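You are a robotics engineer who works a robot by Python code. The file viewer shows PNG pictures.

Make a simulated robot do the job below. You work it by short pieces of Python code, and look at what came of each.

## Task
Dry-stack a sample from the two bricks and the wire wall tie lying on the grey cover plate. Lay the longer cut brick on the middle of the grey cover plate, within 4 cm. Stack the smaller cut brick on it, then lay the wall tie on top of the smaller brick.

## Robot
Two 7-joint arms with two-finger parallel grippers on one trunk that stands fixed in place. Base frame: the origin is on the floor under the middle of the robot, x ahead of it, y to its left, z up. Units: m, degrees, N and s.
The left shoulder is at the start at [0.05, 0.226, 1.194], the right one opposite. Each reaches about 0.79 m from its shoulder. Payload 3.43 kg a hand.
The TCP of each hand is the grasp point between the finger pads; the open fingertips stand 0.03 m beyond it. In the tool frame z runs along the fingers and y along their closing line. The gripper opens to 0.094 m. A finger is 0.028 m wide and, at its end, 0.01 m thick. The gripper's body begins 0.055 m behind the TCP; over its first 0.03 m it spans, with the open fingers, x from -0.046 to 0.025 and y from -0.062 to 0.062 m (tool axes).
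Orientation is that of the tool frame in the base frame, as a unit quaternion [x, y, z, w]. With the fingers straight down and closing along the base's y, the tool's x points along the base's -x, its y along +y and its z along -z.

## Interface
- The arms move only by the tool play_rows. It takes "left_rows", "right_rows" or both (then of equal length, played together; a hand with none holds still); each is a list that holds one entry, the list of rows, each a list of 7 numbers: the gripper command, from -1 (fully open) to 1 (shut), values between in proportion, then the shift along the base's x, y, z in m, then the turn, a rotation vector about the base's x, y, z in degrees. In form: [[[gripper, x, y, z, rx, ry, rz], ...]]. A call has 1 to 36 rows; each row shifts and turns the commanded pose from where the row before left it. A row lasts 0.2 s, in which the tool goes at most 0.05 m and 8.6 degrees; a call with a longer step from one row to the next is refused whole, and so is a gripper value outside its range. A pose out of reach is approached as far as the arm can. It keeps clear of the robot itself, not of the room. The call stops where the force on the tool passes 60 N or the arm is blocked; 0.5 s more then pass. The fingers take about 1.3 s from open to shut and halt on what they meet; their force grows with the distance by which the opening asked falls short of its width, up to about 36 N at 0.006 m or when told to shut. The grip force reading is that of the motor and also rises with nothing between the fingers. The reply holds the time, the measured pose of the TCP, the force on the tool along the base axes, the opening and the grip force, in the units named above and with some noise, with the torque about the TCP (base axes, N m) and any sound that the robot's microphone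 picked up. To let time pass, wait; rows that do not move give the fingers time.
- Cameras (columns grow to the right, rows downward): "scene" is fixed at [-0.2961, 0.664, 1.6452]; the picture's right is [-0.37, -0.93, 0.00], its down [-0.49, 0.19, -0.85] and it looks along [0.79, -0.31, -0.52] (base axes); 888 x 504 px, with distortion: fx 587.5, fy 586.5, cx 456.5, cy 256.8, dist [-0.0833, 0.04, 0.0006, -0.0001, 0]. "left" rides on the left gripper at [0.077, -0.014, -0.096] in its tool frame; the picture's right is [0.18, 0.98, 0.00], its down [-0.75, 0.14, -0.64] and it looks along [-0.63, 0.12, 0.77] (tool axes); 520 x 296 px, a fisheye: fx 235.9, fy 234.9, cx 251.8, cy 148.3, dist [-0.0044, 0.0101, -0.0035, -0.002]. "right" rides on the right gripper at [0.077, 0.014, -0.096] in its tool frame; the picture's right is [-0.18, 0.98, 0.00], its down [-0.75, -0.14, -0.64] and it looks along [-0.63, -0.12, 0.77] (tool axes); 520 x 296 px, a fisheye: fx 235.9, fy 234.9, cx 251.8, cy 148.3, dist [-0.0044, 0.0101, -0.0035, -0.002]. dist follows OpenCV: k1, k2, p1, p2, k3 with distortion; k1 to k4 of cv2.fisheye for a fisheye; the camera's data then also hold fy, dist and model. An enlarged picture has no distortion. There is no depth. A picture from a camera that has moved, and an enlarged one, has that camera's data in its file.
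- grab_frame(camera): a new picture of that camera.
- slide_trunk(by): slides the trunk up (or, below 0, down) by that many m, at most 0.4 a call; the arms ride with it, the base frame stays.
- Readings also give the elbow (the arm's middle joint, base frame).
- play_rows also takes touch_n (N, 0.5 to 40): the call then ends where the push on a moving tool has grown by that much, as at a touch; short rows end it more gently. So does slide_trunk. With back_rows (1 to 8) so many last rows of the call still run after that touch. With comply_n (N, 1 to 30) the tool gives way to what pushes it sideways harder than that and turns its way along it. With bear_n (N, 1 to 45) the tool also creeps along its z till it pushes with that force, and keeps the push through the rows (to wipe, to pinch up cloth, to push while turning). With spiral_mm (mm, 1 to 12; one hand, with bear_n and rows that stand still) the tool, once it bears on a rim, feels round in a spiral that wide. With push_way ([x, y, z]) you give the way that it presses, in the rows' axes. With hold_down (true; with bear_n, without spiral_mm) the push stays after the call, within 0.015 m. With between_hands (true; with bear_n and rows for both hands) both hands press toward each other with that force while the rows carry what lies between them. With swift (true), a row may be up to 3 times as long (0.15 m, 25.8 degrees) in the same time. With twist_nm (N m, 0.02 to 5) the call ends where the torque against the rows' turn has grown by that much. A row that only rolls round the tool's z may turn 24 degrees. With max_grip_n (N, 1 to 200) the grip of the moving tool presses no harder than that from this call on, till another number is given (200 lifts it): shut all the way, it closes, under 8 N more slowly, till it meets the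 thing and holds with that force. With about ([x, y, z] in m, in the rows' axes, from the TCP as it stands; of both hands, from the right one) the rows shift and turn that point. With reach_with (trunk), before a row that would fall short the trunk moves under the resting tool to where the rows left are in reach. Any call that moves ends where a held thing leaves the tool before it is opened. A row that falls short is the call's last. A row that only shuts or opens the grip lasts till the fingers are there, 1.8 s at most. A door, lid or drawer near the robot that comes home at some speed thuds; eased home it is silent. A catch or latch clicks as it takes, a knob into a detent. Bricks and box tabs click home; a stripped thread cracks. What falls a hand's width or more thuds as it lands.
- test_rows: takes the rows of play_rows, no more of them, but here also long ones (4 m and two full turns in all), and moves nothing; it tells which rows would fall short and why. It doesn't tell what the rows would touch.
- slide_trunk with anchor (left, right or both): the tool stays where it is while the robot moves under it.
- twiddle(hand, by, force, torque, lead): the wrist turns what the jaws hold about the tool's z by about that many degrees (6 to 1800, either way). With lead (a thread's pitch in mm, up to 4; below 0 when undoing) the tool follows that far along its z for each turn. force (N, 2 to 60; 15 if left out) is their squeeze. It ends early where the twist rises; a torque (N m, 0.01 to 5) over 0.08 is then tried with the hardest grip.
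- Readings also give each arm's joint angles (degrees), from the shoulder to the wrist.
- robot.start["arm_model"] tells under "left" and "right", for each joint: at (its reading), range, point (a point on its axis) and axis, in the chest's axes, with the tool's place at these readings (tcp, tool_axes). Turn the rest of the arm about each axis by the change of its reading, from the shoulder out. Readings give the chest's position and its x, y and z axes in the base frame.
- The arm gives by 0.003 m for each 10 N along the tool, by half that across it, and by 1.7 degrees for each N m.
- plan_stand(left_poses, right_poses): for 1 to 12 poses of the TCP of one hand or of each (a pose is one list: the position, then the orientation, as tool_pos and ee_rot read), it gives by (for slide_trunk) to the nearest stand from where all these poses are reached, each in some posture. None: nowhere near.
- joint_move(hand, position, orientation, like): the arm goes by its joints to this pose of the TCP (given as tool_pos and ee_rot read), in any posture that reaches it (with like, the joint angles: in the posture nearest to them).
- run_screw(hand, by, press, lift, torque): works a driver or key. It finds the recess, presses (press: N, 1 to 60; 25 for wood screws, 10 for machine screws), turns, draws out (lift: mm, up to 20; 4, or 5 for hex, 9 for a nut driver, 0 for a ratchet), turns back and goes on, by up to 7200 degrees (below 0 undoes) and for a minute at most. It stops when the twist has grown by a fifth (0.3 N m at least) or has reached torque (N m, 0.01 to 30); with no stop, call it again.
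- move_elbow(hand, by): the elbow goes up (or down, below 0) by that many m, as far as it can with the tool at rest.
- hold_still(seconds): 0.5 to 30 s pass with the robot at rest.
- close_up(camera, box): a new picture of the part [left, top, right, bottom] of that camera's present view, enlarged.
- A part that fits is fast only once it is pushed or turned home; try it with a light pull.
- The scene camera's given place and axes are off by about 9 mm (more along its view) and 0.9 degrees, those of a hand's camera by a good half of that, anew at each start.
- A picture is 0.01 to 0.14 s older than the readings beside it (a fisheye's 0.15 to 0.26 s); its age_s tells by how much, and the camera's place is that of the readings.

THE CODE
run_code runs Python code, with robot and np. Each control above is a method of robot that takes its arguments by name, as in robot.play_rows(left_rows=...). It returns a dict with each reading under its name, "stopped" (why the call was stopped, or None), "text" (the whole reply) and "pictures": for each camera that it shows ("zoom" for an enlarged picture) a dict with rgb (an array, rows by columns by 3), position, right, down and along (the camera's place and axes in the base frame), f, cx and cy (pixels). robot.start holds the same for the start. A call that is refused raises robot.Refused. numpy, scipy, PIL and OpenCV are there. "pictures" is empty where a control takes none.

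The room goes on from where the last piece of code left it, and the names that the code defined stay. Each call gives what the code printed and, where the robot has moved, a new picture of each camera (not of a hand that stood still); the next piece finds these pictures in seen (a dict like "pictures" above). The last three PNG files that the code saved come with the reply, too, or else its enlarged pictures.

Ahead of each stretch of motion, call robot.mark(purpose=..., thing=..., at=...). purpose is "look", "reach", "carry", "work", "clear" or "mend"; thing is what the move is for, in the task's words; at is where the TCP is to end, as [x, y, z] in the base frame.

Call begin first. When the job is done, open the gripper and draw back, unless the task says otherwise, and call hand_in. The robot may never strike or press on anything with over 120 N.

Request:
begin()

```text
The code runs in /workdir/runs/start0.
clock: 0.0
left_tool_pos: [0.2137, 0.2732, 1.2902]
left_ee_rot: [0.0, 1.0, 0.0, 0.0]
left_wrist_force: [-0.4, 0.1, -0.3]
left_wrist_torque: [-0.01, -0.01, 0.0]
left_grip_width: 0.0941
left_grasp_force: 0.1
left_joint angles: [11.6, 122.7, 39.9, 120.2, -32.2, 108.9, -130.2]
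left_elbow: [0.0278, 0.4732, 1.3682]
right_tool_pos: [0.3441, 0.0436, 1.3119]
right_ee_rot: [0.002, 1.0, 0.0, 0.002]
right_wrist_force: [-1.2, 0.8, -0.6]
right_wrist_torque: [0.0, 0.03, -0.03]
right_grip_width: 0.0939
right_grasp_force: 0.0
right_joint angles: [140.4, 3.5, -96.0, 73.4, -40.7, 101.5, -107.5]
right_elbow: [0.2463, -0.2235, 1.4242]
trunk travel left (down, up): [-0.222, 0.045]
chest position: [-0.0007, -0.0002, 1.1944]
chest axes: [[1.0, -0.0004, 0.0], [0.0004, 1.0, 0.0], [0.0, 0.0, 1.0]]
at 0 s; pictures: scene, right, left
```

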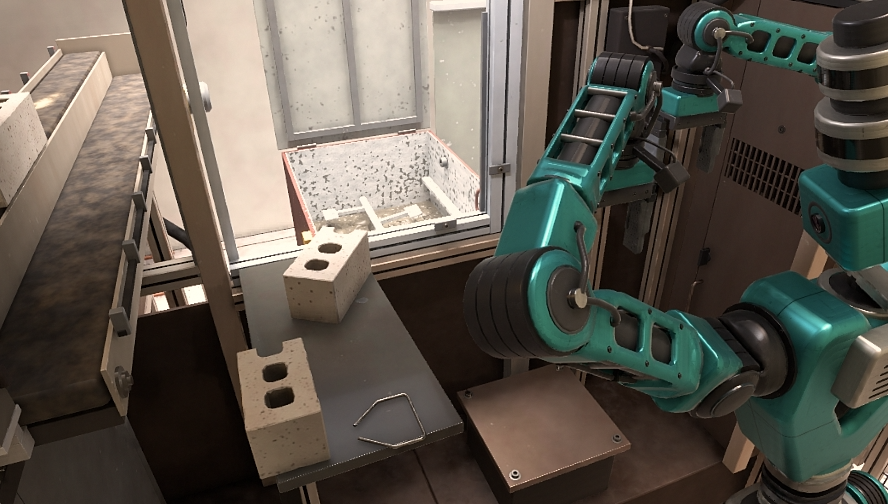

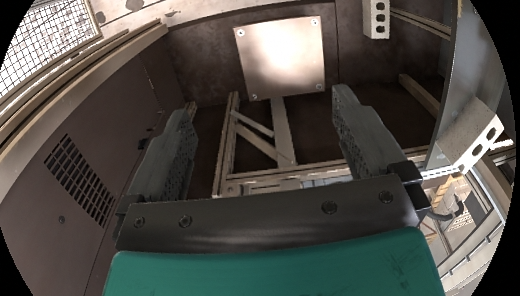

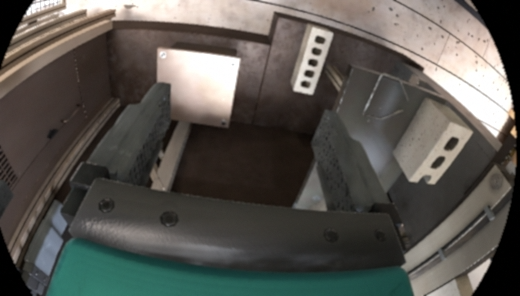

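```python
import numpy as np, cv2
from PIL import Image
S=robot.start
print(S.keys())
for k,p in S['pictures'].items():
    print(k,{a:(b if a!='rgb' else b.shape) for a,b in p.items()})
print(S['arm_model'])
r=robot.close_up(camera='scene',box=[200,200,520,504])
print(r['text'])
z=r['pictures']['zoom'];print({a:(b if a!='rgb' else b.shape) for a,b in z.items()})
```

```text
dict_keys(['stopped', 'text', 'clock', 'left_tool_pos', 'left_ee_rot', 'left_wrist_force', 'left_wrist_torque', 'left_grip_width', 'left_grasp_force', 'left_joint angles', 'left_elbow', 'right_tool_pos', 'right_ee_rot', 'right_wrist_force', 'right_wrist_torque', 'right_grip_width', 'right_grasp_force', 'right_joint angles', 'right_elbow', 'trunk travel left (down, up)', 'chest position', 'chest axes', 'pictures', 'arm_model'])
scene {'position': array([-0.2961,  0.664 ,  1.6452]), 'right': array([-0.3666, -0.9304,  0.    ]), 'down': array([-0.4853,  0.1913, -0.8531]), 'along': array([ 0.7937, -0.3128, -0.5217]), 'f': 587.5, 'cx': 456.5, 'cy': 256.8, 'fy': 586.5, 'dist': array([-0.0833,  0.04  ,  0.0006, -0.0001,  0.    ]), 'model': 'radial', 'age_s': 0.134, 'rgb': (504, 888, 3)}
right {'position': array([0.2671, 0.0597, 1.4089]), 'right': array([0.1852, 0.9827, 0.0021]), 'down': array([ 0.7536, -0.1435,  0.6415]), 'along': array([ 0.6307, -0.1172, -0.7672]), 'f': 235.9, 'cx': 251.8, 'cy': 148.3, 'fy': 234.9, 'dist': array([-0.0044,  0.0101, -0.0035, -0.002 ]), 'model': 'fisheye', 'age_s': 0.253, 'rgb': (296, 520, 3)}
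left {'position': array([0.1366, 0.2591, 1.3866]), 'right': array([-1.816e-01,  9.834e-01, -9.000e-04]), 'down': array([0.7534, 0.1398, 0.6426]), 'along': array([ 0.632 ,  0.1161, -0.7662]), 'f': 235.9, 'cx': 251.8, 'cy': 148.3, 'fy': 234.9, 'dist': array([-0.0044,  0.0101, -0.0035, -0.002 ]), 'model': 'fisheye', 'age_s': 0.229, 'rgb': (296, 520, 3)}
{'left': {'at': [11.61, 122.7, 39.89, 120.17, -32.16, 108.91, -130.19], 'range': [[-66.0, 170.0], [-23.0, 147.0], [-147.0, 147.0], [2.0, 144.0], [-164.0, 164.0], [-115.0, 115.0], [-172.0, 172.0]], 'point': [[0.05, 0.1612, 0.0], [0.05, 0.2256, 0.0], [0.0401, 0.3023, 0.0482], [0.0298, 0.4744, 0.1744], [0.0918, 0.4175, 0.221], [0.2139, 0.273, 0.2858], [0.2139, 0.273, 0.2308]], 'axis': [[0.0, -1.0, 0.0], [0.9795, 0.0, 0.2013], [0.1087, -0.8415, -0.5291], [0.7581, 0.4145, -0.5034], [-0.6105, 0.7225, -0.3246], [0.7638, 0.6455, 0.0], [-0.0003, 0.0004, 1.0]], 'slides': [False, False, False, False, False, False, False], 'tcp': [0.214, 0.273, 0.0958], 'tool_axes': [[-1.0, -0.0001, -0.0003], [-0.0001, 1.0, -0.0004], [0.0003, -0.0004, -1.0]]}, 'right': {'at': [140.42, 3.49, -95.95, 73.35, -40.73, 101.55, -107.48], 'range': [[-66.0, 170.0], [-23.0, 147.0], [-147.0, 147.0], [2.0, 144.0], [-164.0, 164.0], [-115.0, 115.0], [-172.0, 172.0]], 'point': [[0.05, -0.1612, 0.0], [0.05, -0.2256, 0.0], [0.108, -0.2312, 0.0701], [0.2456, -0.2243, 0.2333], [0.2849, -0.1433, 0.2672], [0.344, 0.0434, 0.3075], [0.3441, 0.0435, 0.2525]], 'axis': [[0.0, -1.0, 0.0], [0.7707, 0.0, -0.6372], [0.636, -0.0609, 0.7693], [-0.7625, 0.1035, 0.6386], [0.2957, 0.9337, 0.2018], [-0.9533, 0.3021, -0.0006], [0.001, 0.0014, -1.0]], 'slides': [False, False, False, False, False, False, False], 'tcp': [0.3442, 0.0437, 0.1175], 'tool_axes': [[-1.0, 0.0018, -0.001], [0.0018,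 1.0, 0.0014], [0.001, 0.0014, -1.0]]}}
1.62 times; it has an f, cx and cy of its own
{'position': array([-0.2961,  0.664 ,  1.6452]), 'right': array([-0.3666, -0.9304,  0.    ]), 'down': array([-0.4853,  0.1913, -0.8531]), 'along': array([ 0.7937, -0.3128, -0.5217]), 'f': 950.6, 'cx': 604.8, 'cy': 93.6, 'age_s': 0.134, 'rgb': (505, 888, 3)}
at 0 s; pictures: 002_zoom.png
```

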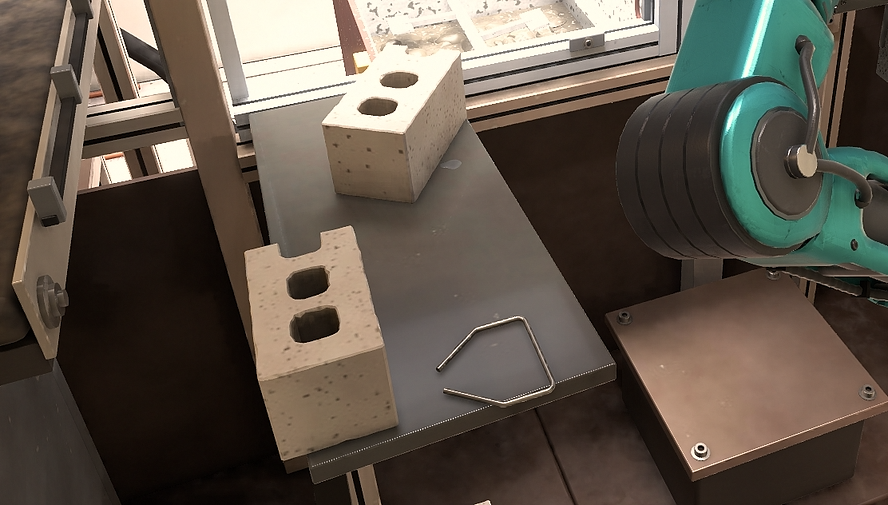

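```python
Z={}
def zoom(name,cam,box):
    r=robot.close_up(camera=cam,box=box); z=r['pictures']['zoom']; Z[name]=z
    Image.fromarray(z['rgb']).save(name+'.png')
    print(name,z['rgb'].shape,z['f'],z['cx'],z['cy'],z['position'],z['right'],z['down'],z['along'])
    return z
zoom('sA','scene',[260,215,400,335])
zoom('sB','scene',[215,325,375,500])
zoom('sT','scene',[335,375,475,465])
```

```text
sA (505, 888, 3) 2443.4 974.3 175.7 [-0.2961  0.664   1.6452] [-0.3666 -0.9304  0.    ] [-0.4853  0.1913 -0.8531] [ 0.7937 -0.3128 -0.5217]
sB (505, 888, 3) 1638.6 902.9 -191.2 [-0.2961  0.664   1.6452] [-0.3666 -0.9304  0.    ] [-0.4853  0.1913 -0.8531] [ 0.7937 -0.3128 -0.5217]
sT (505, 888, 3) 3207.3 728.7 -648.5 [-0.2961  0.664   1.6452] [-0.3666 -0.9304  0.    ] [-0.4853  0.1913 -0.8531] [ 0.7937 -0.3128 -0.5217]
at 0 s; pictures: sA.png, sB.png, sT.png
```

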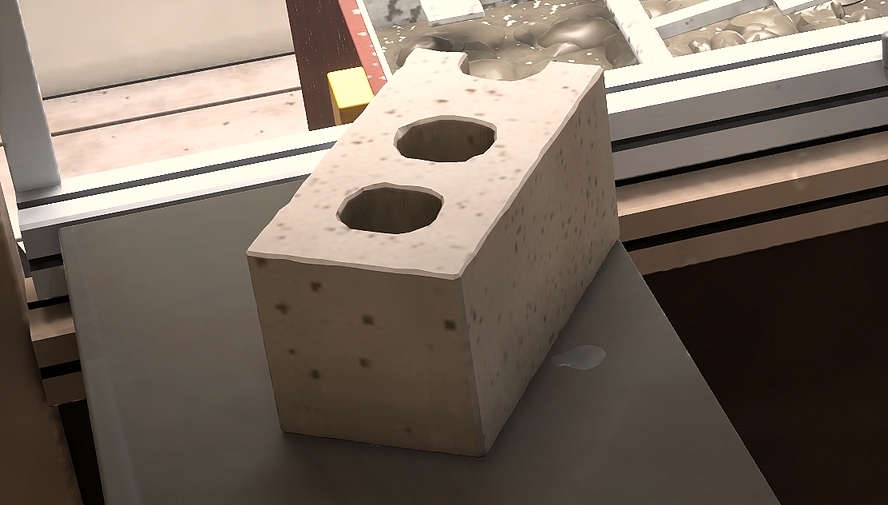

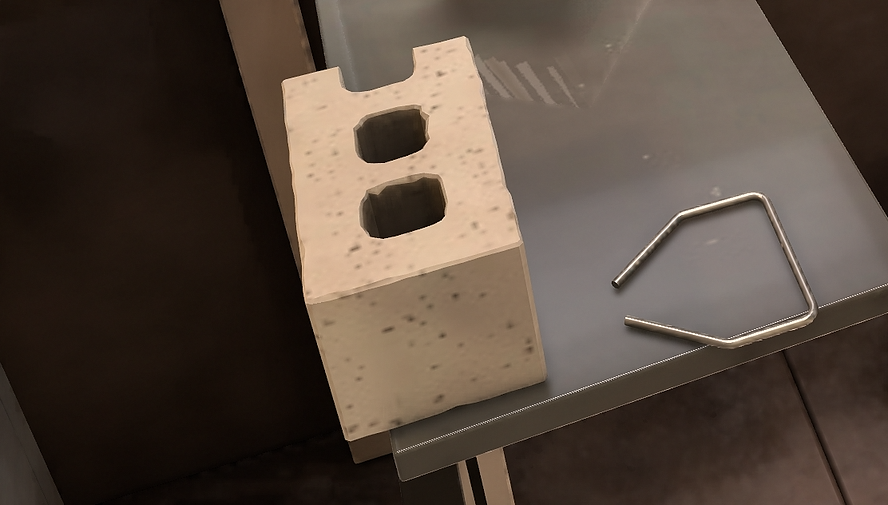

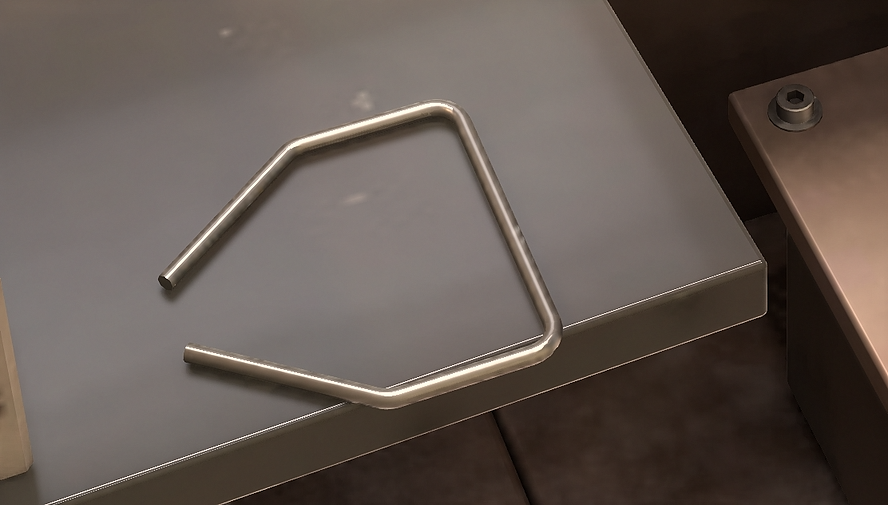

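```python
zoom('l0','left',[310,40,510,220])
zoom('r0','right',[400,20,520,200])
```

```text
l0 (520, 520, 3) 121.2 259.8 259.8 [0.1366 0.2591 1.3866] [-1.816e-01  9.834e-01 -9.000e-04] [0.7534 0.1398 0.6426] [ 0.632   0.1161 -0.7662]
r0 (520, 520, 3) 121.2 259.8 259.8 [0.2671 0.0597 1.4089] [0.1852 0.9827 0.0021] [ 0.7536 -0.1435  0.6415] [ 0.6307 -0.1172 -0.7672]
at 0 s; pictures: l0.png, r0.png
```

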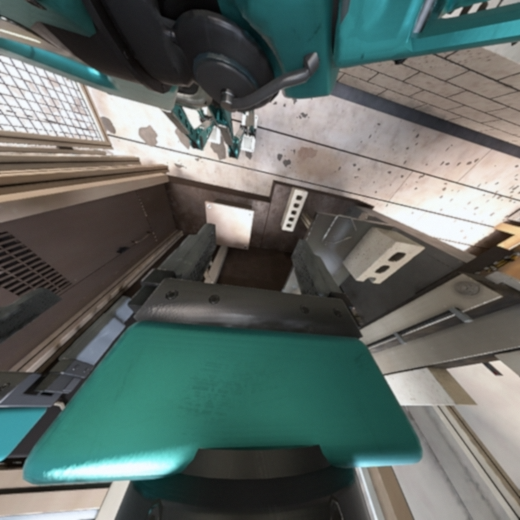

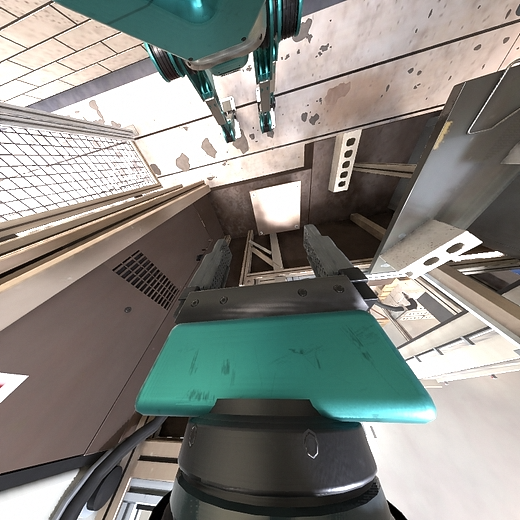

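```python
def crop(p,box,s,name,grid=10):
    im=Image.fromarray(p['rgb']).crop(box); im=im.resize((im.width*s,im.height*s),Image.BICUBIC)
    a=np.array(im).copy()
    if grid:
        for x in range((box[0]//grid+1)*grid,box[2],grid):
            X=int((x-box[0]+.5)*s); cv2.line(a,(X,0),(X,7),(255,255,0),1)
            if x%(2*grid)==0: cv2.putText(a,str(x),(X-12,19),0,0.4,(255,255,0),1)
        for y in range((box[1]//grid+1)*grid,box[3],grid):
            Y=int((y-box[1]+.5)*s); cv2.line(a,(0,Y),(7,Y),(255,255,0),1)
            if y%(2*grid)==0: cv2.putText(a,str(y),(9,Y+4),0,0.4,(255,255,0),1)
    Image.fromarray(a).save(name)
def ray(p,u,v):
    fx=p['f'];fy=p.get('fy',fx)
    K=np.array([[fx,0,p['cx']],[0,fy,p['cy']],[0,0,1.]])
    pt=np.array([[[u,v]]],float)
    if p.get('model')=='fisheye': n=cv2.fisheye.undistortPoints(pt,K,np.array(p['dist'],float))[0,0]
    elif 'dist' in p: n=cv2.undistortPoints(pt,K,np.array(p['dist'],float))[0,0]
    else: n=[(u-p['cx'])/fx,(v-p['cy'])/fy]
    d=n[0]*np.array(p['right'])+n[1]*np.array(p['down'])+np.array(p['along'])
    return np.array(p['position'],float),d/np.linalg.norm(d)
def onz(p,u,v,z):
    o,d=ray(p,u,v); return o+d*(z-o[2])/d[2]
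def proj(p,P):
    P=np.atleast_2d(np.array(P,float))-p['position']
    c=np.stack([P@p['right'],P@p['down'],P@p['along']],1)
    fx=p['f'];fy=p.get('fy',fx)
    K=np.array([[fx,0,p['cx']],[0,fy,p['cy']],[0,0,1.]])
    if p.get('model')=='fisheye':
        r=np.hypot(c[:,0],c[:,1]); th=np.arctan2(r,c[:,2]); k=p['dist']
        td=th*(1+k[0]*th**2+k[1]*th**4+k[2]*th**6+k[3]*th**8)
        return np.stack([fx*td*c[:,0]/r+p['cx'],fy*td*c[:,1]/r+p['cy']],1)
    return cv2.projectPoints(c,np.zeros(3),np.zeros(3),K,np.array(p.get('dist',np.zeros(5)),float))[0][:,0]
def tri(obs):
    A=np.zeros((3,3));b=np.zeros(3);R=[ray(*o) for o in obs]
    for o,d in R:
        M=np.eye(3)-np.outer(d,d);A+=M;b+=M@o
    X=np.linalg.solve(A,b)
    return X,[float(np.linalg.norm(np.cross(X-o,d))) for o,d in R]
P0=S['pictures']
crop(P0['left'],(310,50,500,210),5,'a.png')
crop(P0['right'],(410,0,520,200),5,'b.png')
```

```text
at 0 s; pictures: a.png, b.png
```

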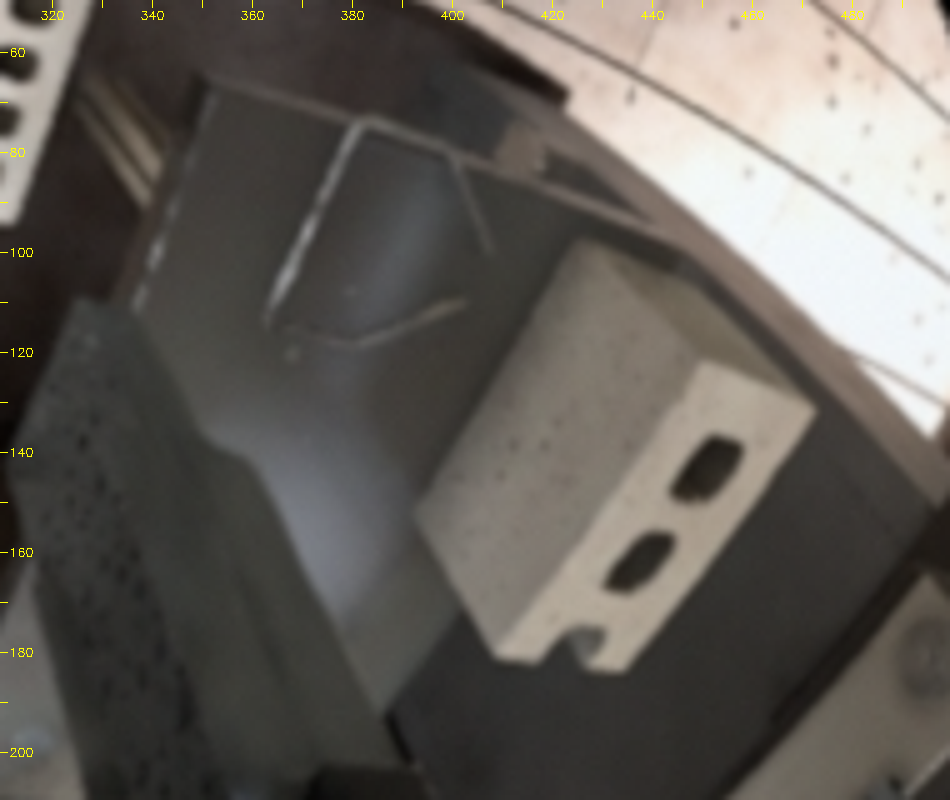

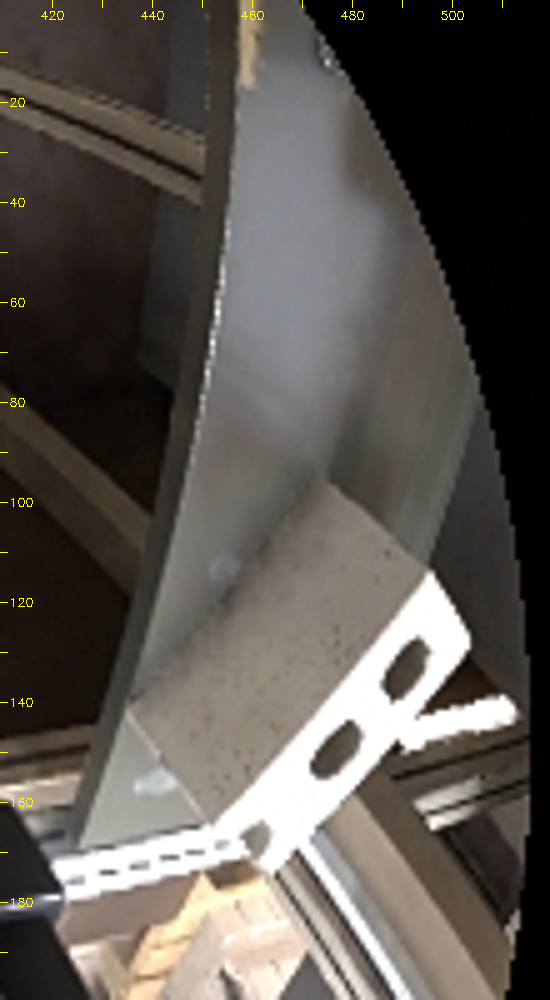

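```python
np.set_printoptions(precision=4,suppress=True)
L=lambda X,Y:(P0['left'],310+X/5-.5,50+Y/5-.5)
Rr=lambda X,Y:(P0['right'],410+X/5-.5,Y/5-.5)
pts={'plate_nr':[L(213,82),(Z['sT'],765,262)],
'tie_c1':[L(368,122),(Z['sT'],555,345)],
'tie_c2':[L(268,325),(Z['sT'],452,105)],
'tie_b':[L(352,345),(Z['sT'],290,148)],
'tie_e1':[L(465,302),(Z['sT'],166,282)],
'tie_e2':[L(492,255),(Z['sT'],188,353)],
'B_tnr':[L(703,360),(Z['sB'],522,243)],
'B_tnl':[L(817,408),(Z['sB'],306,303)],
'B_tfr':[L(497,657),(Z['sB'],467,37)],
'B_tfl':[L(625,672),(Z['sB'],283,81)],
'B_bnr':[L(580,240),(Z['sB'],546,380)],
'A_tnr':[Rr(430,572),(Z['sA'],460,277)],
'A_tnl':[Rr(470,645),(Z['sA'],247,252)],
'A_tfr':[Rr(215,828),(Z['sA'],603,68)],
'A_tfl':[Rr(272,872),(Z['sA'],413,50)],
'A_bnr':[Rr(325,480),(Z['sA'],485,456)],
'A_bfr':[Rr(130,708),(Z['sA'],619,240)],
}
T={}
for k,o in pts.items():
    T[k],e=tri(o); print(k,T[k],np.round(e,4))
```

```text
plate_nr [0.2267 0.4462 1.0293] [0.0024 0.0024]
tie_c1 [0.2198 0.5059 1.0337] [0.0001 0.0001]
tie_c2 [0.3085 0.5046 1.0316] [0.0001 0.0001]
tie_b [0.3096 0.5481 1.03  ] [0.0007 0.0007]
tie_e1 [0.2762 0.589  1.0317] [0.0002 0.0002]
tie_e2 [0.2528 0.5894 1.0318] [0.0008 0.0008]
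B_tnr [0.2336 0.6317 1.1176] [0.0003 0.0003]
B_tnl [0.2333 0.721  1.1183] [0.0009 0.0009]
B_tfr [0.3849 0.6323 1.1171] [0.0012 0.0012]
B_tfl [0.3831 0.7207 1.1188] [0.0021 0.0021]
B_bnr [0.2337 0.6317 1.0306] [0.001 0.001]
A_tnr [0.5081 0.561  1.1189] [0.0002 0.0002]
A_tnl [0.5586 0.6353 1.118 ] [0.0006 0.0006]
A_tfr [0.6453 0.4692 1.1201] [0.0016 0.0016]
A_tfl [0.6977 0.5439 1.1178] [0.0013 0.0013]
A_bnr [0.5074 0.5615 1.0352] [0.0028 0.0028]
A_bfr [0.642  0.4698 1.0323] [0.0008 0.0008]
at 0 s; pictures: none, as the robot has not moved
```

```python
def ortho(p,c,ang,z,half,res,name=None,step=0.01):
    n=(int(2*half[0]/res),int(2*half[1]/res))
    a=np.radians(ang);e1=np.array([np.cos(a),np.sin(a),0]);e2=np.array([-np.sin(a),np.cos(a),0])
    U,V=np.meshgrid((np.arange(n[0])-n[0]/2)*res,-(np.arange(n[1])-n[1]/2)*res)
    P=np.array([c[0],c[1],z])+U.reshape(-1,1)*e1+V.reshape(-1,1)*e2
    uv=proj(p,P).reshape(n[1],n[0],2).astype(np.float32)
    im=cv2.remap(p['rgb'],uv[...,0],uv[...,1],cv2.INTER_CUBIC)
    if step:
        ov=im.copy()
        for k in range(-60,61):
            X=int(round(n[0]/2+k*step/res));Y=int(round(n[1]/2-k*step/res))
            col=(255,0,0) if k==0 else (0,255,255)
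            cv2.line(ov,(X,0),(X,n[1]),col,1);cv2.line(ov,(0,Y),(n[0],Y),col,1)
        im=cv2.addWeighted(im,.75,ov,.25,0)
        for k in range(-60,61,2):
            X=int(round(n[0]/2+k*step/res));Y=int(round(n[1]/2-k*step/res))
            cv2.putText(im,str(int(round(k*step*1000))),(X-10,12),0,.4,(255,255,0),1);cv2.putText(im,str(int(round(k*step*1000))),(2,Y+4),0,.4,(255,255,0),1)
    if name: Image.fromarray(im).save(name)
    return im
zA=zoom('sA2','scene',[275,220,380,290]); zB=zoom('sB2','scene',[225,330,335,440])
cA=np.mean([T[k] for k in ['A_tnr','A_tnl','A_tfr','A_tfl']],0); cB=np.mean([T[k] for k in ['B_tnr','B_tnl','B_tfr','B_tfl']],0)
print(cA,cB)
zP=zoom('sP','scene',[200,200,520,504])
ortho(zA,cA,-33.6,1.118,(.11,.07),.00025,'a.png')
ortho(zB,cB,0,1.118,(.11,.07),.00025,'b.png')
ortho(zP,(0.48,0.57),0,1.030,(.32,.18),.0007,'c.png',step=.02);
```

```text
sA2 (505, 888, 3) 4196.0 1370.9 265.7 [-0.2961  0.664   1.6452] [-0.3666 -0.9304  0.    ] [-0.4853  0.1913 -0.8531] [ 0.7937 -0.3128 -0.5217]
sB2 (505, 888, 3) 2617.3 1241.3 -328.3 [-0.2961  0.664   1.6452] [-0.3666 -0.9304  0.    ] [-0.4853  0.1913 -0.8531] [ 0.7937 -0.3128 -0.5217]
[0.6024 0.5524 1.1187] [0.3087 0.6764 1.118 ]
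sP (505, 888, 3) 950.6 604.8 93.6 [-0.2961  0.664   1.6452] [-0.3666 -0.9304  0.    ] [-0.4853  0.1913 -0.8531] [ 0.7937 -0.3128 -0.5217]
at 0 s; pictures: a.png, b.png, c.png
```

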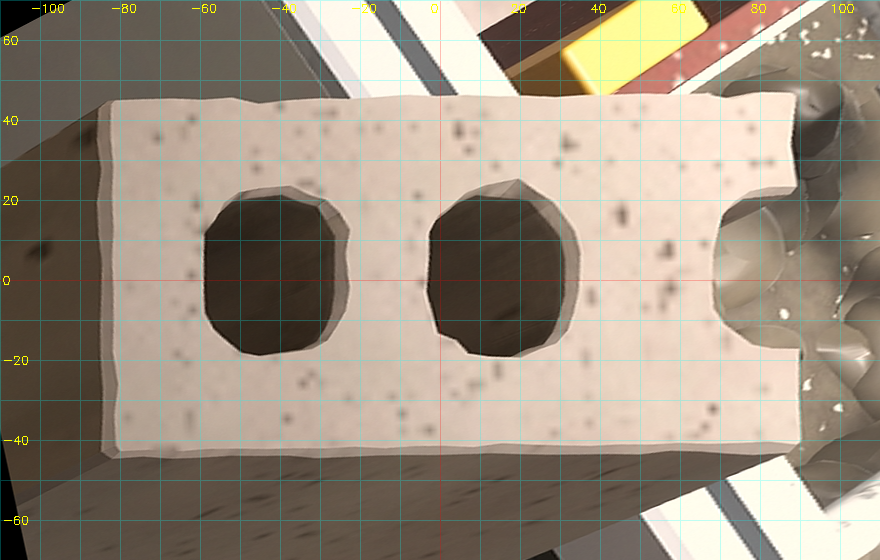

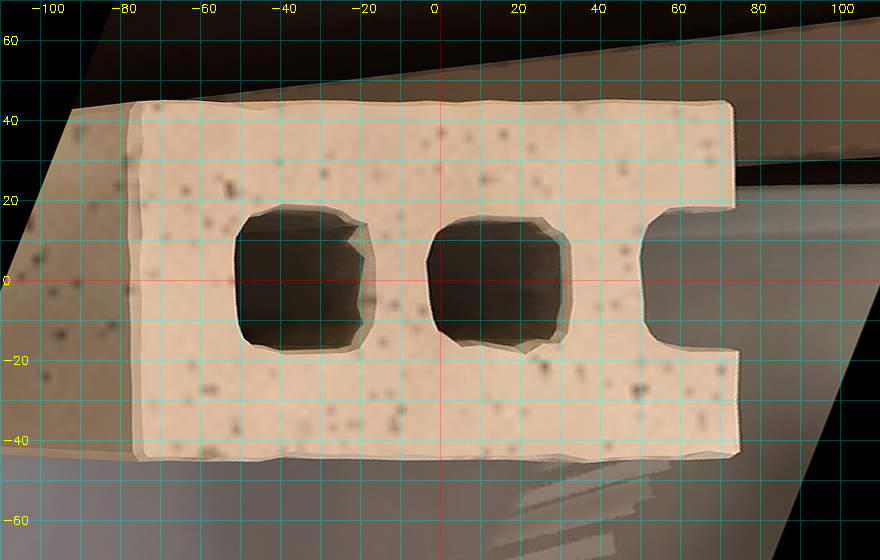

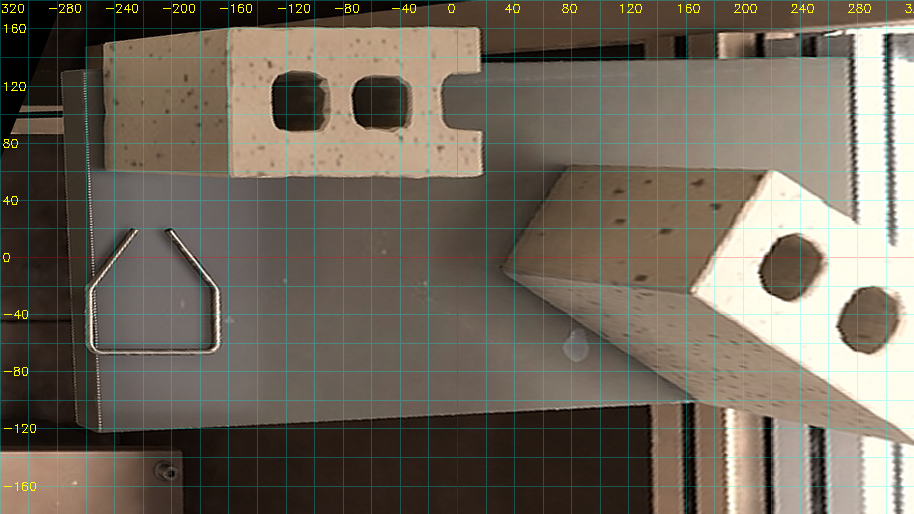

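```python
zoom('g1','scene',[580,120,720,270]); zoom('g2','scene',[650,60,760,190]); zoom('g3','scene',[0,0,520,330])
print(onz(*Rr(80,848),1.030), onz(Z['sA'],60,228,1.030), onz(Z['sB'],397,452,1.030), onz(Z['sT'],765,262,1.030))
for xy in [(233,150),(220,280),(205,400),(170,560)]: print(onz(*Rr(*xy),1.030))
```

```text
g1 (505, 888, 3) 1934.8 -203.0 460.5 [-0.2961  0.664   1.6452] [-0.3666 -0.9304  0.    ] [-0.4853  0.1913 -0.8531] [ 0.7937 -0.3128 -0.5217]
g2 (505, 888, 3) 2192.4 -503.3 757.1 [-0.2961  0.664   1.6452] [-0.3666 -0.9304  0.    ] [-0.4853  0.1913 -0.8531] [ 0.7937 -0.3128 -0.5217]
g3 (505, 888, 3) 859.4 697.4 393.4 [-0.2961  0.664   1.6452] [-0.3666 -0.9304  0.    ] [-0.4853  0.1913 -0.8531] [ 0.7937 -0.3128 -0.5217]
[0.7477 0.4746 1.03  ] [0.7527 0.7089 1.03  ] [0.2184 0.6996 1.03  ] [0.2288 0.4473 1.03  ]
[0.3523 0.4549 1.03  ]
[0.4099 0.4575 1.03  ]
[0.4669 0.4626 1.03  ]
[0.5515 0.4661 1.03  ]
at 0 s; pictures: g1.png, g2.png, g3.png
```

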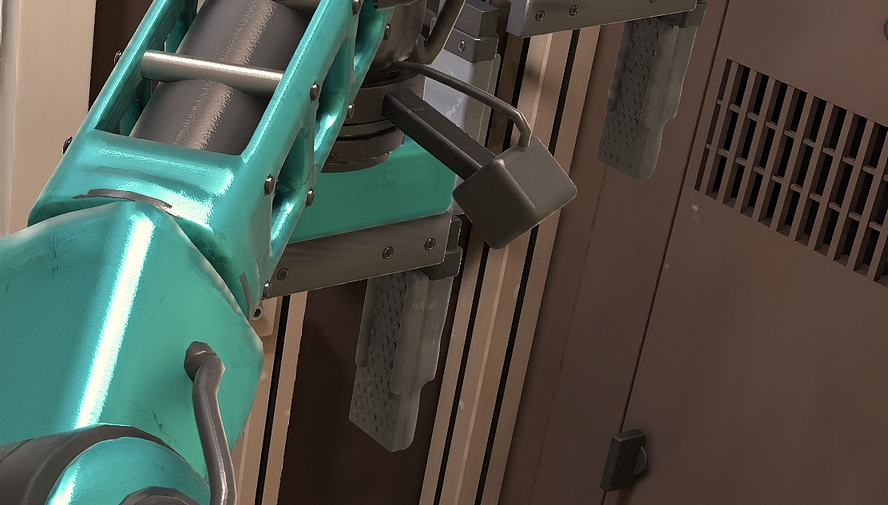

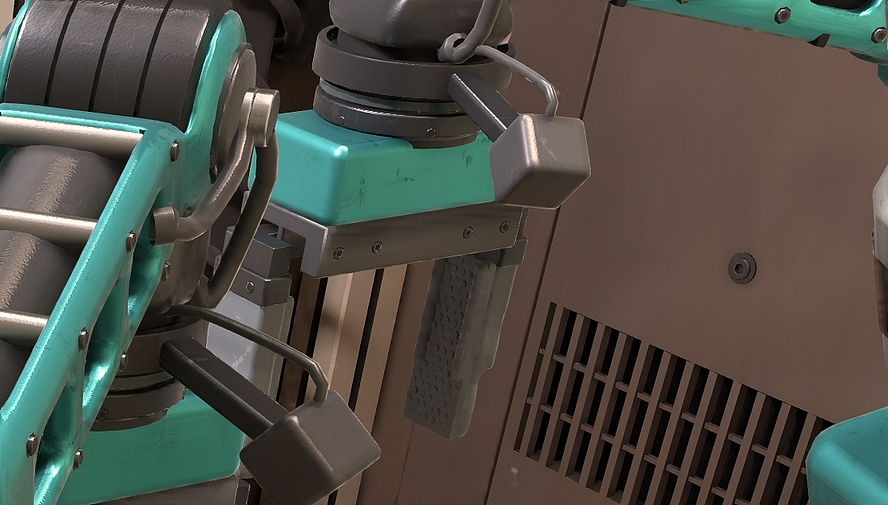

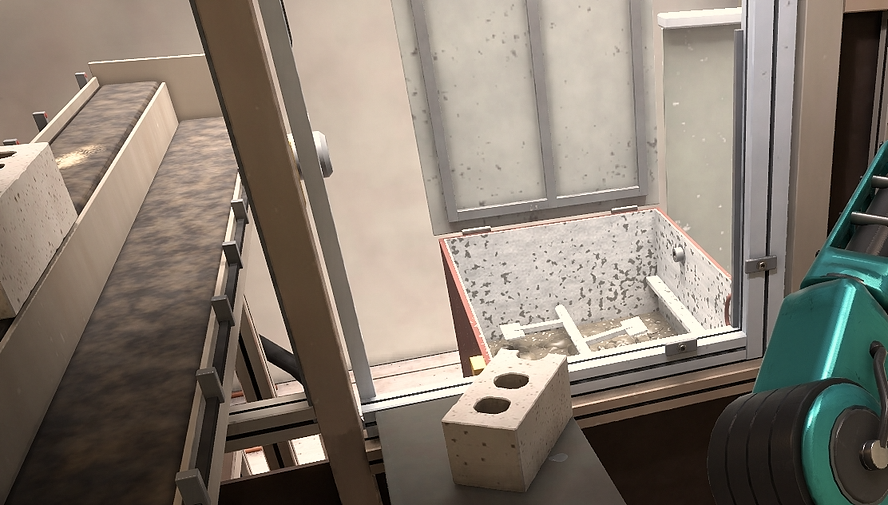

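```python
from scipy.spatial.transform import Rotation as Rot
print('post foot',tri([(Z['r0'],352,217),(P0['scene'],270,485)]))
print('conv roller bolt',tri([L(925,655),(P0['scene'],123,381)]))
def toolR(az,t=0,roll=0):
    # tool x toward azimuth az (deg) ; fingers lean by t toward az ; roll about horizontal az axis
    a=np.radians(az);tt=np.radians(t);e=np.array([np.cos(a),np.sin(a),0]);k=np.array([0,0,1.])
    z=np.sin(tt)*e-np.cos(tt)*k; x=np.cos(tt)*e+np.sin(tt)*k
    R=Rot.from_matrix(np.stack([x,np.cross(z,x),z],1))
    return Rot.from_rotvec(e*np.radians(roll))*R
eA=np.array([np.cos(np.radians(-33)),np.sin(np.radians(-33)),0]); nA=np.array([-eA[1],eA[0],0])
p0=np.array(S['left_tool_pos']);R0=Rot.from_quat(S['left_ee_rot'])
def tst(p,R):
    r=robot.plan_stand(left_poses=[list(p)+list(R.as_quat())])
    w=p-0.19*R.as_matrix()[:,2]
    return np.round(w,3),round(float(np.linalg.norm(w-np.array([.0493,.2254,1.239]))),4),r['text']
for u,t in [(0,0),(0,30),(-.02,35),(-.02,40),(-.02,45),(-.03,50),(-.03,60)]:
    print(u,t,tst(cA+u*eA+[0,0,-.012],toolR(-33,t)))
for ro in [10,14,18,22]:
    print('web',ro,tst(cA-.014*eA,toolR(-33,0,ro)))
```

```text
post foot (array([0.7847, 0.7634, 0.3707]), [0.011217795187632978, 0.01121779518763281])
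conv roller bolt (array([0.296 , 0.8417, 1.1833]), [0.0017253173248029097, 0.0017253173248031198])
0 0 (array([0.602, 0.552, 1.297]), 0.6451, 'by: None')
0 30 (array([0.523, 0.604, 1.271]), 0.6071, 'by: None')
-0.02 35 (array([0.494, 0.623, 1.262]), 0.5969, 'by: None')
-0.02 40 (array([0.483, 0.63 , 1.252]), 0.5933, 'by: None')
-0.02 45 (array([0.473, 0.636, 1.241]), 0.5903, 'by: None')
-0.03 50 (array([0.455, 0.648, 1.229]), 0.586, 'by: None')
-0.03 60 (array([0.439, 0.658, 1.202]), 0.5838, 'by: None')
web 10 (array([0.573, 0.532, 1.306]), 0.6104, 'by: None')
web 14 (array([0.566, 0.521, 1.303]), 0.5986, 'by: None')
web 18 (array([0.559, 0.511, 1.299]), 0.587, 'by: None')
web 22 (array([0.552, 0.5  , 1.295]), 0.5756, 'by: None')
at 0 s; pictures: scene
```

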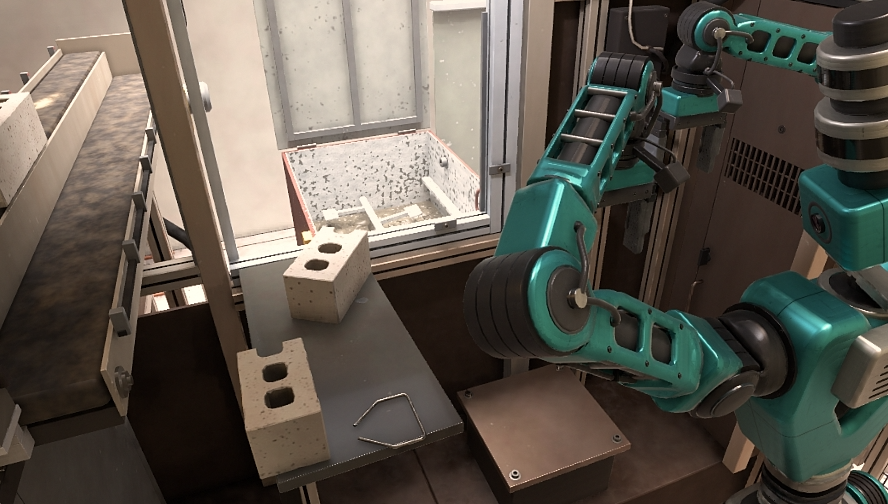

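```python
def dry(p,R,pf=None,Rf=None):
    pf=p0 if pf is None else pf; Rf=R0 if Rf is None else Rf
    rv=np.degrees((R*Rf.inv()).as_rotvec())
    r=robot.test_rows(left_rows=[[[-1]+list(np.array(p)-pf)+list(rv)]])
    return r
d=np.array([np.cos(np.radians(32)),np.sin(np.radians(32)),0])
for rr in [.50,.53,.55,.57,.59,.61]:
    p=np.array([.05,.2254,1.11])+rr*d
    print(rr,tst(p,toolR(147,0)), dry(p,toolR(147,0))['text'])
for ro in [18,22,26,30,40]:
    print('web',ro,tst(cA-.014*eA,toolR(147,0,-ro)),dry(cA-.014*eA,toolR(147,0,-ro))['text'])
```

```text
0.5 (array([0.474, 0.49 , 1.3  ]), 0.5043, 'by: 0.0') left hand would fall short: row 1 (row 1: joint 7 at its end (1 is at the shoulder); short by 0.152 m and 13.0 degrees; another posture of the arm reaches the last pose; with reach_with the robot looks for a place from which the rows are in reach)
0.53 (array([0.499, 0.506, 1.3  ]), 0.5341, 'by: 0.0') left hand would fall short: row 1 (row 1: joint 6, 7 at its end (1 is at the shoulder); short by 0.169 m and 14.0 degrees; another posture of the arm reaches the last pose; with reach_with the robot looks for a place from which the rows are in reach)
0.55 (array([0.516, 0.517, 1.3  ]), 0.554, 'by: 0.0') left hand would fall short: row 1 (row 1: joint 6, 7 at its end (1 is at the shoulder); short by 0.185 m and 14.0 degrees; another posture of the arm reaches the last pose; with reach_with the robot looks for a place from which the rows are in reach)
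0.57 (array([0.533, 0.527, 1.3  ]), 0.5738, 'by: None') left hand would fall short: row 1 (row 1: joint 6, 7 at its end (1 is at the shoulder); short by 0.2 m and 15.0 degrees; another posture of the arm reaches the last pose; with reach_with the robot looks for a place from which the rows are in reach)
0.59 (array([0.55 , 0.538, 1.3  ]), 0.5937, 'by: None') left hand would fall short: row 1 (row 1: joint 6, 7 at its end (1 is at the shoulder); short by 0.218 m and 15.0 degrees; another posture of the arm reaches the last pose; with reach_with the robot looks for a place from which the rows are in reach)
0.61 (array([0.567, 0.549, 1.3  ]), 0.6136, 'by: None') left hand would fall short: row 1 (row 1: joint 6, 7 at its end (1 is at the shoulder); short by 0.232 m and 16.0 degrees; no clear posture reaches the last pose from here; it does with the tool turned by [25.0, -16.0, 0.0] degrees about the base axes; with reach_with the robot looks for a place from which the rows are in reach)
web 18 (array([0.559, 0.511, 1.299]), 0.587, 'by: None') left hand would fall short: row 1 (row 1: joint 7 at its end (1 is at the shoulder); short by 0.248 m and 18.0 degrees; another posture of the arm reaches the last pose; with reach_with the robot looks for a place from which the rows are in reach)
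web 22 (array([0.552, 0.5  , 1.295]), 0.5756, 'by: None') left hand would fall short: row 1 (row 1: joint 7 at its end (1 is at the shoulder); short by 0.246 m and 19.0 degrees; another posture of the arm reaches the last pose; with reach_with the robot looks for a place from which the rows are in reach)
web 26 (array([0.545, 0.49 , 1.289]), 0.5645, 'by: None') left hand would fall short: row 1 (row 1: joint 6, 7 at its end (1 is at the shoulder); short by 0.238 m and 20.0 degrees; another posture of the arm reaches the last pose; with reach_with the robot looks for a place from which the rows are in reach)
web 30 (array([0.539, 0.48 , 1.283]), 0.5538, 'by: 0.0') left hand would fall short: row 1 (row 1: joint 7 at its end (1 is at the shoulder); short by 0.238 m and 21.0 degrees; another posture of the arm reaches the last pose; with reach_with the robot looks for a place from which the rows are in reach)
web 40 (array([0.524, 0.458, 1.264]), 0.5292, 'by: 0.0') left hand would fall short: row 1 (row 1: joint 7 at its end (1 is at the shoulder); short by 0.221 m and 23.0 degrees; another posture of the arm reaches the last pose; with reach_with the robot looks for a place from which the rows are in reach)
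at 0 s; pictures: scene
```

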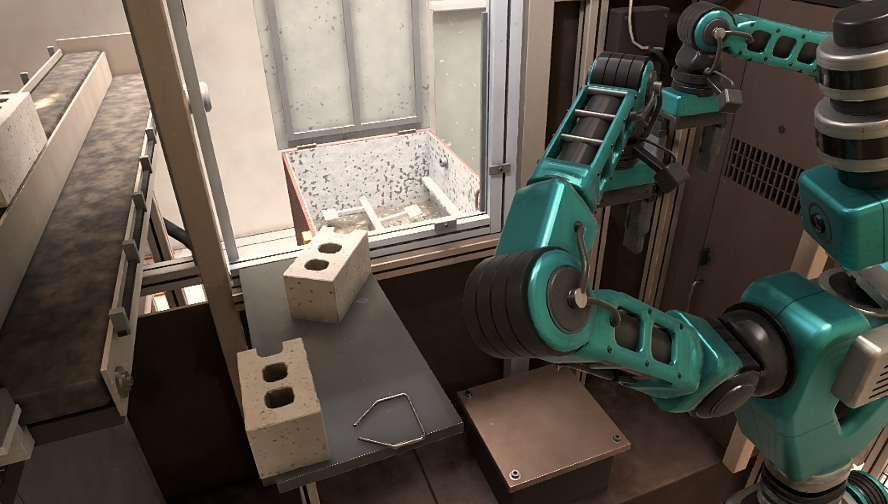

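```python
AM=S['arm_model']['left']
def fk(q,chest=np.array([-0.0007,-0.0002,1.1944])):
    R=np.eye(3);t=np.zeros(3);pts=[]
    for i in range(7):
        a=np.array(AM['axis'][i]);a=a/np.linalg.norm(a);p=np.array(AM['point'][i])
        pts.append(R@p+t+chest)
        Ri=Rot.from_rotvec(a*np.radians(q[i]-AM['at'][i])).as_matrix()
        t=R@(p-Ri@p)+t;R=R@Ri
    return R@np.array(AM['tcp'])+t+chest,R@np.array(AM['tool_axes']).T,np.array(pts)
for e in [2,5,10,15,20,25,30,40]:
    q=list(AM['at']);q[3]=e;_,_,pp=fk(q);print(e,np.linalg.norm(pp[5]-pp[1]))
for u,t in [(0,30),(0,40),(-.01,30),(-.01,35),(-.01,40),(-.02,30),(-.02,35),(-.02,40),(-.02,45),(-.03,50)]:
    p=cA+u*eA+[0,0,-.008];R=toolR(-33,t)
    print(u,t,tst(p,R)[:2],dry(p,R)['text'])
for ro in [12,14,16,18,20,22]:
    p=cA-.014*eA;R=toolR(-33,0,ro)
    print('web',ro,tst(p,R)[:2],dry(p,R)['text'])
```

```text
2 0.5985122363428144
5 0.5990776954835257
10 0.599107911201113
15 0.5979979950982051
20 0.5957500616619965
25 0.5923683934411454
30 0.5878594329679899
40 0.5754961283835041
0 30 (array([0.523, 0.604, 1.275]), 0.6074) left hand would fall short: row 1 (row 1: joint 1 at its end (1 is at the shoulder); short by 0.021 m and 5.0 degrees; no clear posture reaches the last pose from here; it does with the tool turned by [22.0, -14.0, 15.0] degrees about the base axes; with reach_with the robot looks for a place from which the rows are in reach)
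0 40 (array([0.5  , 0.619, 1.256]), 0.5985) left hand would fall short: row 1 (row 1: joint 1 at its end (1 is at the shoulder); short by 0.009 m and 2.0 degrees; no clear posture reaches the last pose from here; it does with the tool turned by [10.0, -6.0, 10.0] degrees about the base axes; with reach_with the robot looks for a place from which the rows are in reach)
-0.01 30 (array([0.514, 0.61 , 1.275]), 0.6043) left hand would fall short: row 1 (row 1: joint 1 at its end (1 is at the shoulder); short by 0.018 m and 5.0 degrees; no clear posture reaches the last pose from here; it does with the tool turned by [22.0, -14.0, 15.0] degrees about the base axes; with reach_with the robot looks for a place from which the rows are in reach)
-0.01 35 (array([0.503, 0.617, 1.266]), 0.5998) left hand would fall short: row 1 (row 1: joint 1 at its end (1 is at the shoulder); short by 0.01 m and 2.0 degrees; no clear posture reaches the last pose from here; it does with the tool turned by [10.0, -7.0, 9.0] degrees about the base axes; with reach_with the robot looks for a place from which the rows are in reach)
-0.01 40 (array([0.492, 0.624, 1.256]), 0.5959) every row is in reach
-0.02 30 (array([0.506, 0.615, 1.275]), 0.6014) left hand would fall short: row 1 (row 1: joint 1 at its end (1 is at the shoulder); short by 0.011 m and 3.0 degrees; no clear posture reaches the last pose from here; it does with the tool turned by [22.0, -14.0, 15.0] degrees about the base axes; with reach_with the robot looks for a place from which the rows are in reach)
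-0.02 35 (array([0.494, 0.623, 1.266]), 0.5971) left hand would fall short: row 1 (row 1: joint 1 at its end (1 is at the shoulder); short by 0.006 m and 2.0 degrees; another posture of the arm reaches the last pose; with reach_with the robot looks for a place from which the rows are in reach)
-0.02 40 (array([0.483, 0.63 , 1.256]), 0.5934) every row is in reach
-0.02 45 (array([0.473, 0.636, 1.245]), 0.5903) every row is in reach
-0.03 50 (array([0.455, 0.648, 1.233]), 0.586) every row is in reach
web 12 (array([0.569, 0.527, 1.305]), 0.6045) left hand would fall short: row 1 (row 1: joint 1, 2 at its end (1 is at the shoulder); short by 0.015 m and 4.0 degrees; no clear posture reaches the last pose from here; it does with the tool turned by [25.0, -16.0, 0.0] degrees about the base axes; with reach_with the robot looks for a place from which the rows are in reach)
web 14 (array([0.566, 0.521, 1.303]), 0.5986) left hand would fall short: row 1 (row 1: joint 1, 2 at its end (1 is at the shoulder); short by 0.009 m and 2.0 degrees; no clear posture reaches the last pose from here; it does with the tool turned by [25.0, -16.0, 0.0] degrees about the base axes; with reach_with the robot looks for a place from which the rows are in reach)
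web 16 (array([0.562, 0.516, 1.301]), 0.5928) every row is in reach
web 18 (array([0.559, 0.511, 1.299]), 0.587) every row is in reach
web 20 (array([0.555, 0.505, 1.297]), 0.5813) every row is in reach
web 22 (array([0.552, 0.5  , 1.295]), 0.5756) every row is in reach
at 0 s; pictures: scene
```

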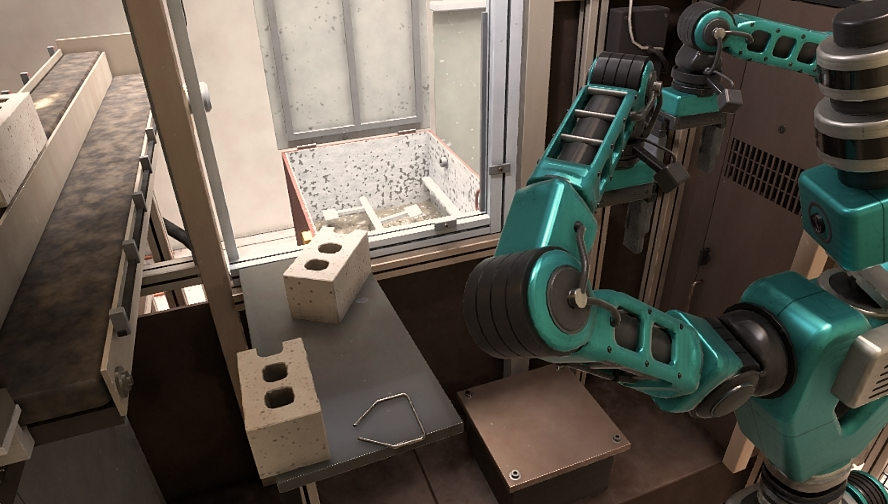

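```python
from scipy.spatial.transform import Slerp
ST={'r':S}
def cur():
    r=ST['r'];return np.array(r['left_tool_pos']),Rot.from_quat(r['left_ee_rot'])
def rows_of(poses,g,start=None):
    p,R=cur() if start is None else start;out=[]
    gs=g if hasattr(g,'__len__') else [g]*len(poses)
    for (q,Q),gg in zip(poses,gs):
        out.append([float(gg)]+[float(x) for x in np.array(q)-p]+[float(x) for x in np.degrees((Q*R.inv()).as_rotvec())]);p,R=np.array(q),Q
    return out
def ease(n,a=0.25):
    t=(np.arange(n)+.5)/n; v=np.minimum(1,np.minimum(t,1-t)/a); return np.cumsum(v)/v.sum()
def sm(s): s=np.clip(s,0,1); return s*s*(3-2*s)
def lim(rows):
    a=np.array(rows);return len(a),np.linalg.norm(a[:,1:4],axis=1).max(),np.linalg.norm(a[:,4:],axis=1).max()
def play(rows,**k):
    r=robot.play_rows(left_rows=[rows],**k);ST['r']=r
    print('\n'.join(l for l in r['text'].split('\n') if not l.startswith('right_') and not l.startswith('chest axes')));return r
def line(p1,R1,n,start=None,a=.3):
    p,R=cur() if start is None else start;sl=Slerp([0,1],Rot.concatenate([R,R1]))
    return [(p+(np.array(p1)-p)*s,sl(min(s,1))) for s in ease(n,a)]
RA=toolR(-33,42); gA=cA-.017*eA+.001*nA; gA[2]=1.112
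preA=gA-0.075*RA.as_matrix()[:,2]
poses=[]
for s in ease(24,.2):
    p=p0+(preA-p0)*np.array([s,s,s**2]); poses.append((p,toolR(180+147*s,42*sm((s-.25)/.75))))
rows=rows_of(poses,-1);print(lim(rows),preA)
print(robot.test_rows(left_rows=[rows+rows_of(line(gA,RA,6,(preA,RA)),-1,(preA,RA))])['text'])
```

```text
(24, np.float64(0.026198045416690616), np.float64(8.808768626075587)) [0.5466 0.5898 1.1677]
every row is in reach
at 0 s; pictures: scene
```

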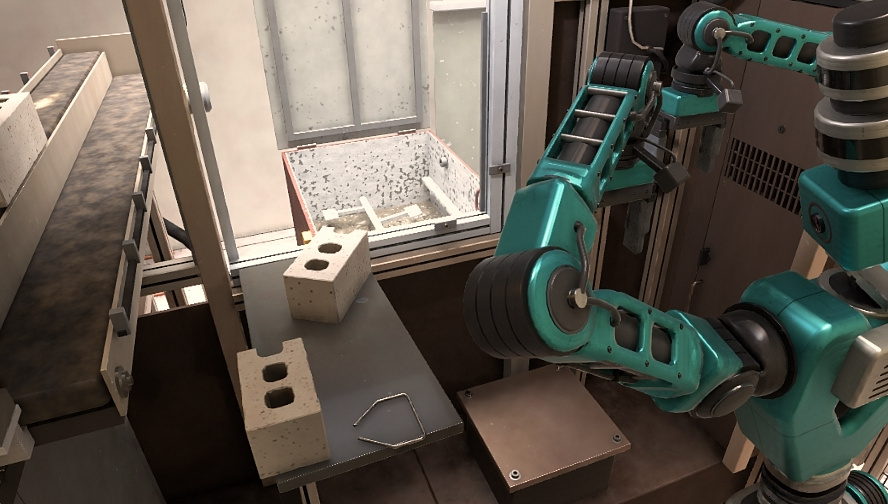

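```python
C=np.array([0.487,0.580,0]);up=np.array([0,0,1.])
pl=[poses[7],poses[15],poses[-1],(gA,RA),(gA+.02*up-.01*eA,RA),(C+[-.017,0,1.132],toolR(2,42)),(C+[-.017,0,1.112],toolR(2,42)),
(C+[-.06,0,1.18],toolR(2,42)),(np.array([.28,.676,1.18]),toolR(0,20)),(np.array([.305,.676,1.10]),toolR(0,20)),(np.array([.305,.676,1.22]),toolR(0,20)),
(C+[0,0,1.22],toolR(2,20)),(C+[0,0,1.19],toolR(2,20)),(C+[-.03,0,1.27],toolR(2,20)),(np.array([.265,.505,1.15]),toolR(0,0)),(np.array([.265,.505,1.061]),toolR(0,0)),
(np.array([.3,.505,1.26]),toolR(0,0)),(C+[0,-.03,1.26],toolR(0,0)),(C+[0,-.03,1.237],toolR(0,0))]
print(robot.test_rows(left_rows=[rows_of(pl,-1)])['text'])
```

```text
left hand would fall short: row 4, 18 (row 4: joint 1 at its end (1 is at the shoulder); short by 0.008 m and 0.0 degrees; another posture of the arm reaches the last pose; with reach_with the robot looks for a place from which the rows are in reach)
at 0 s; pictures: scene
```

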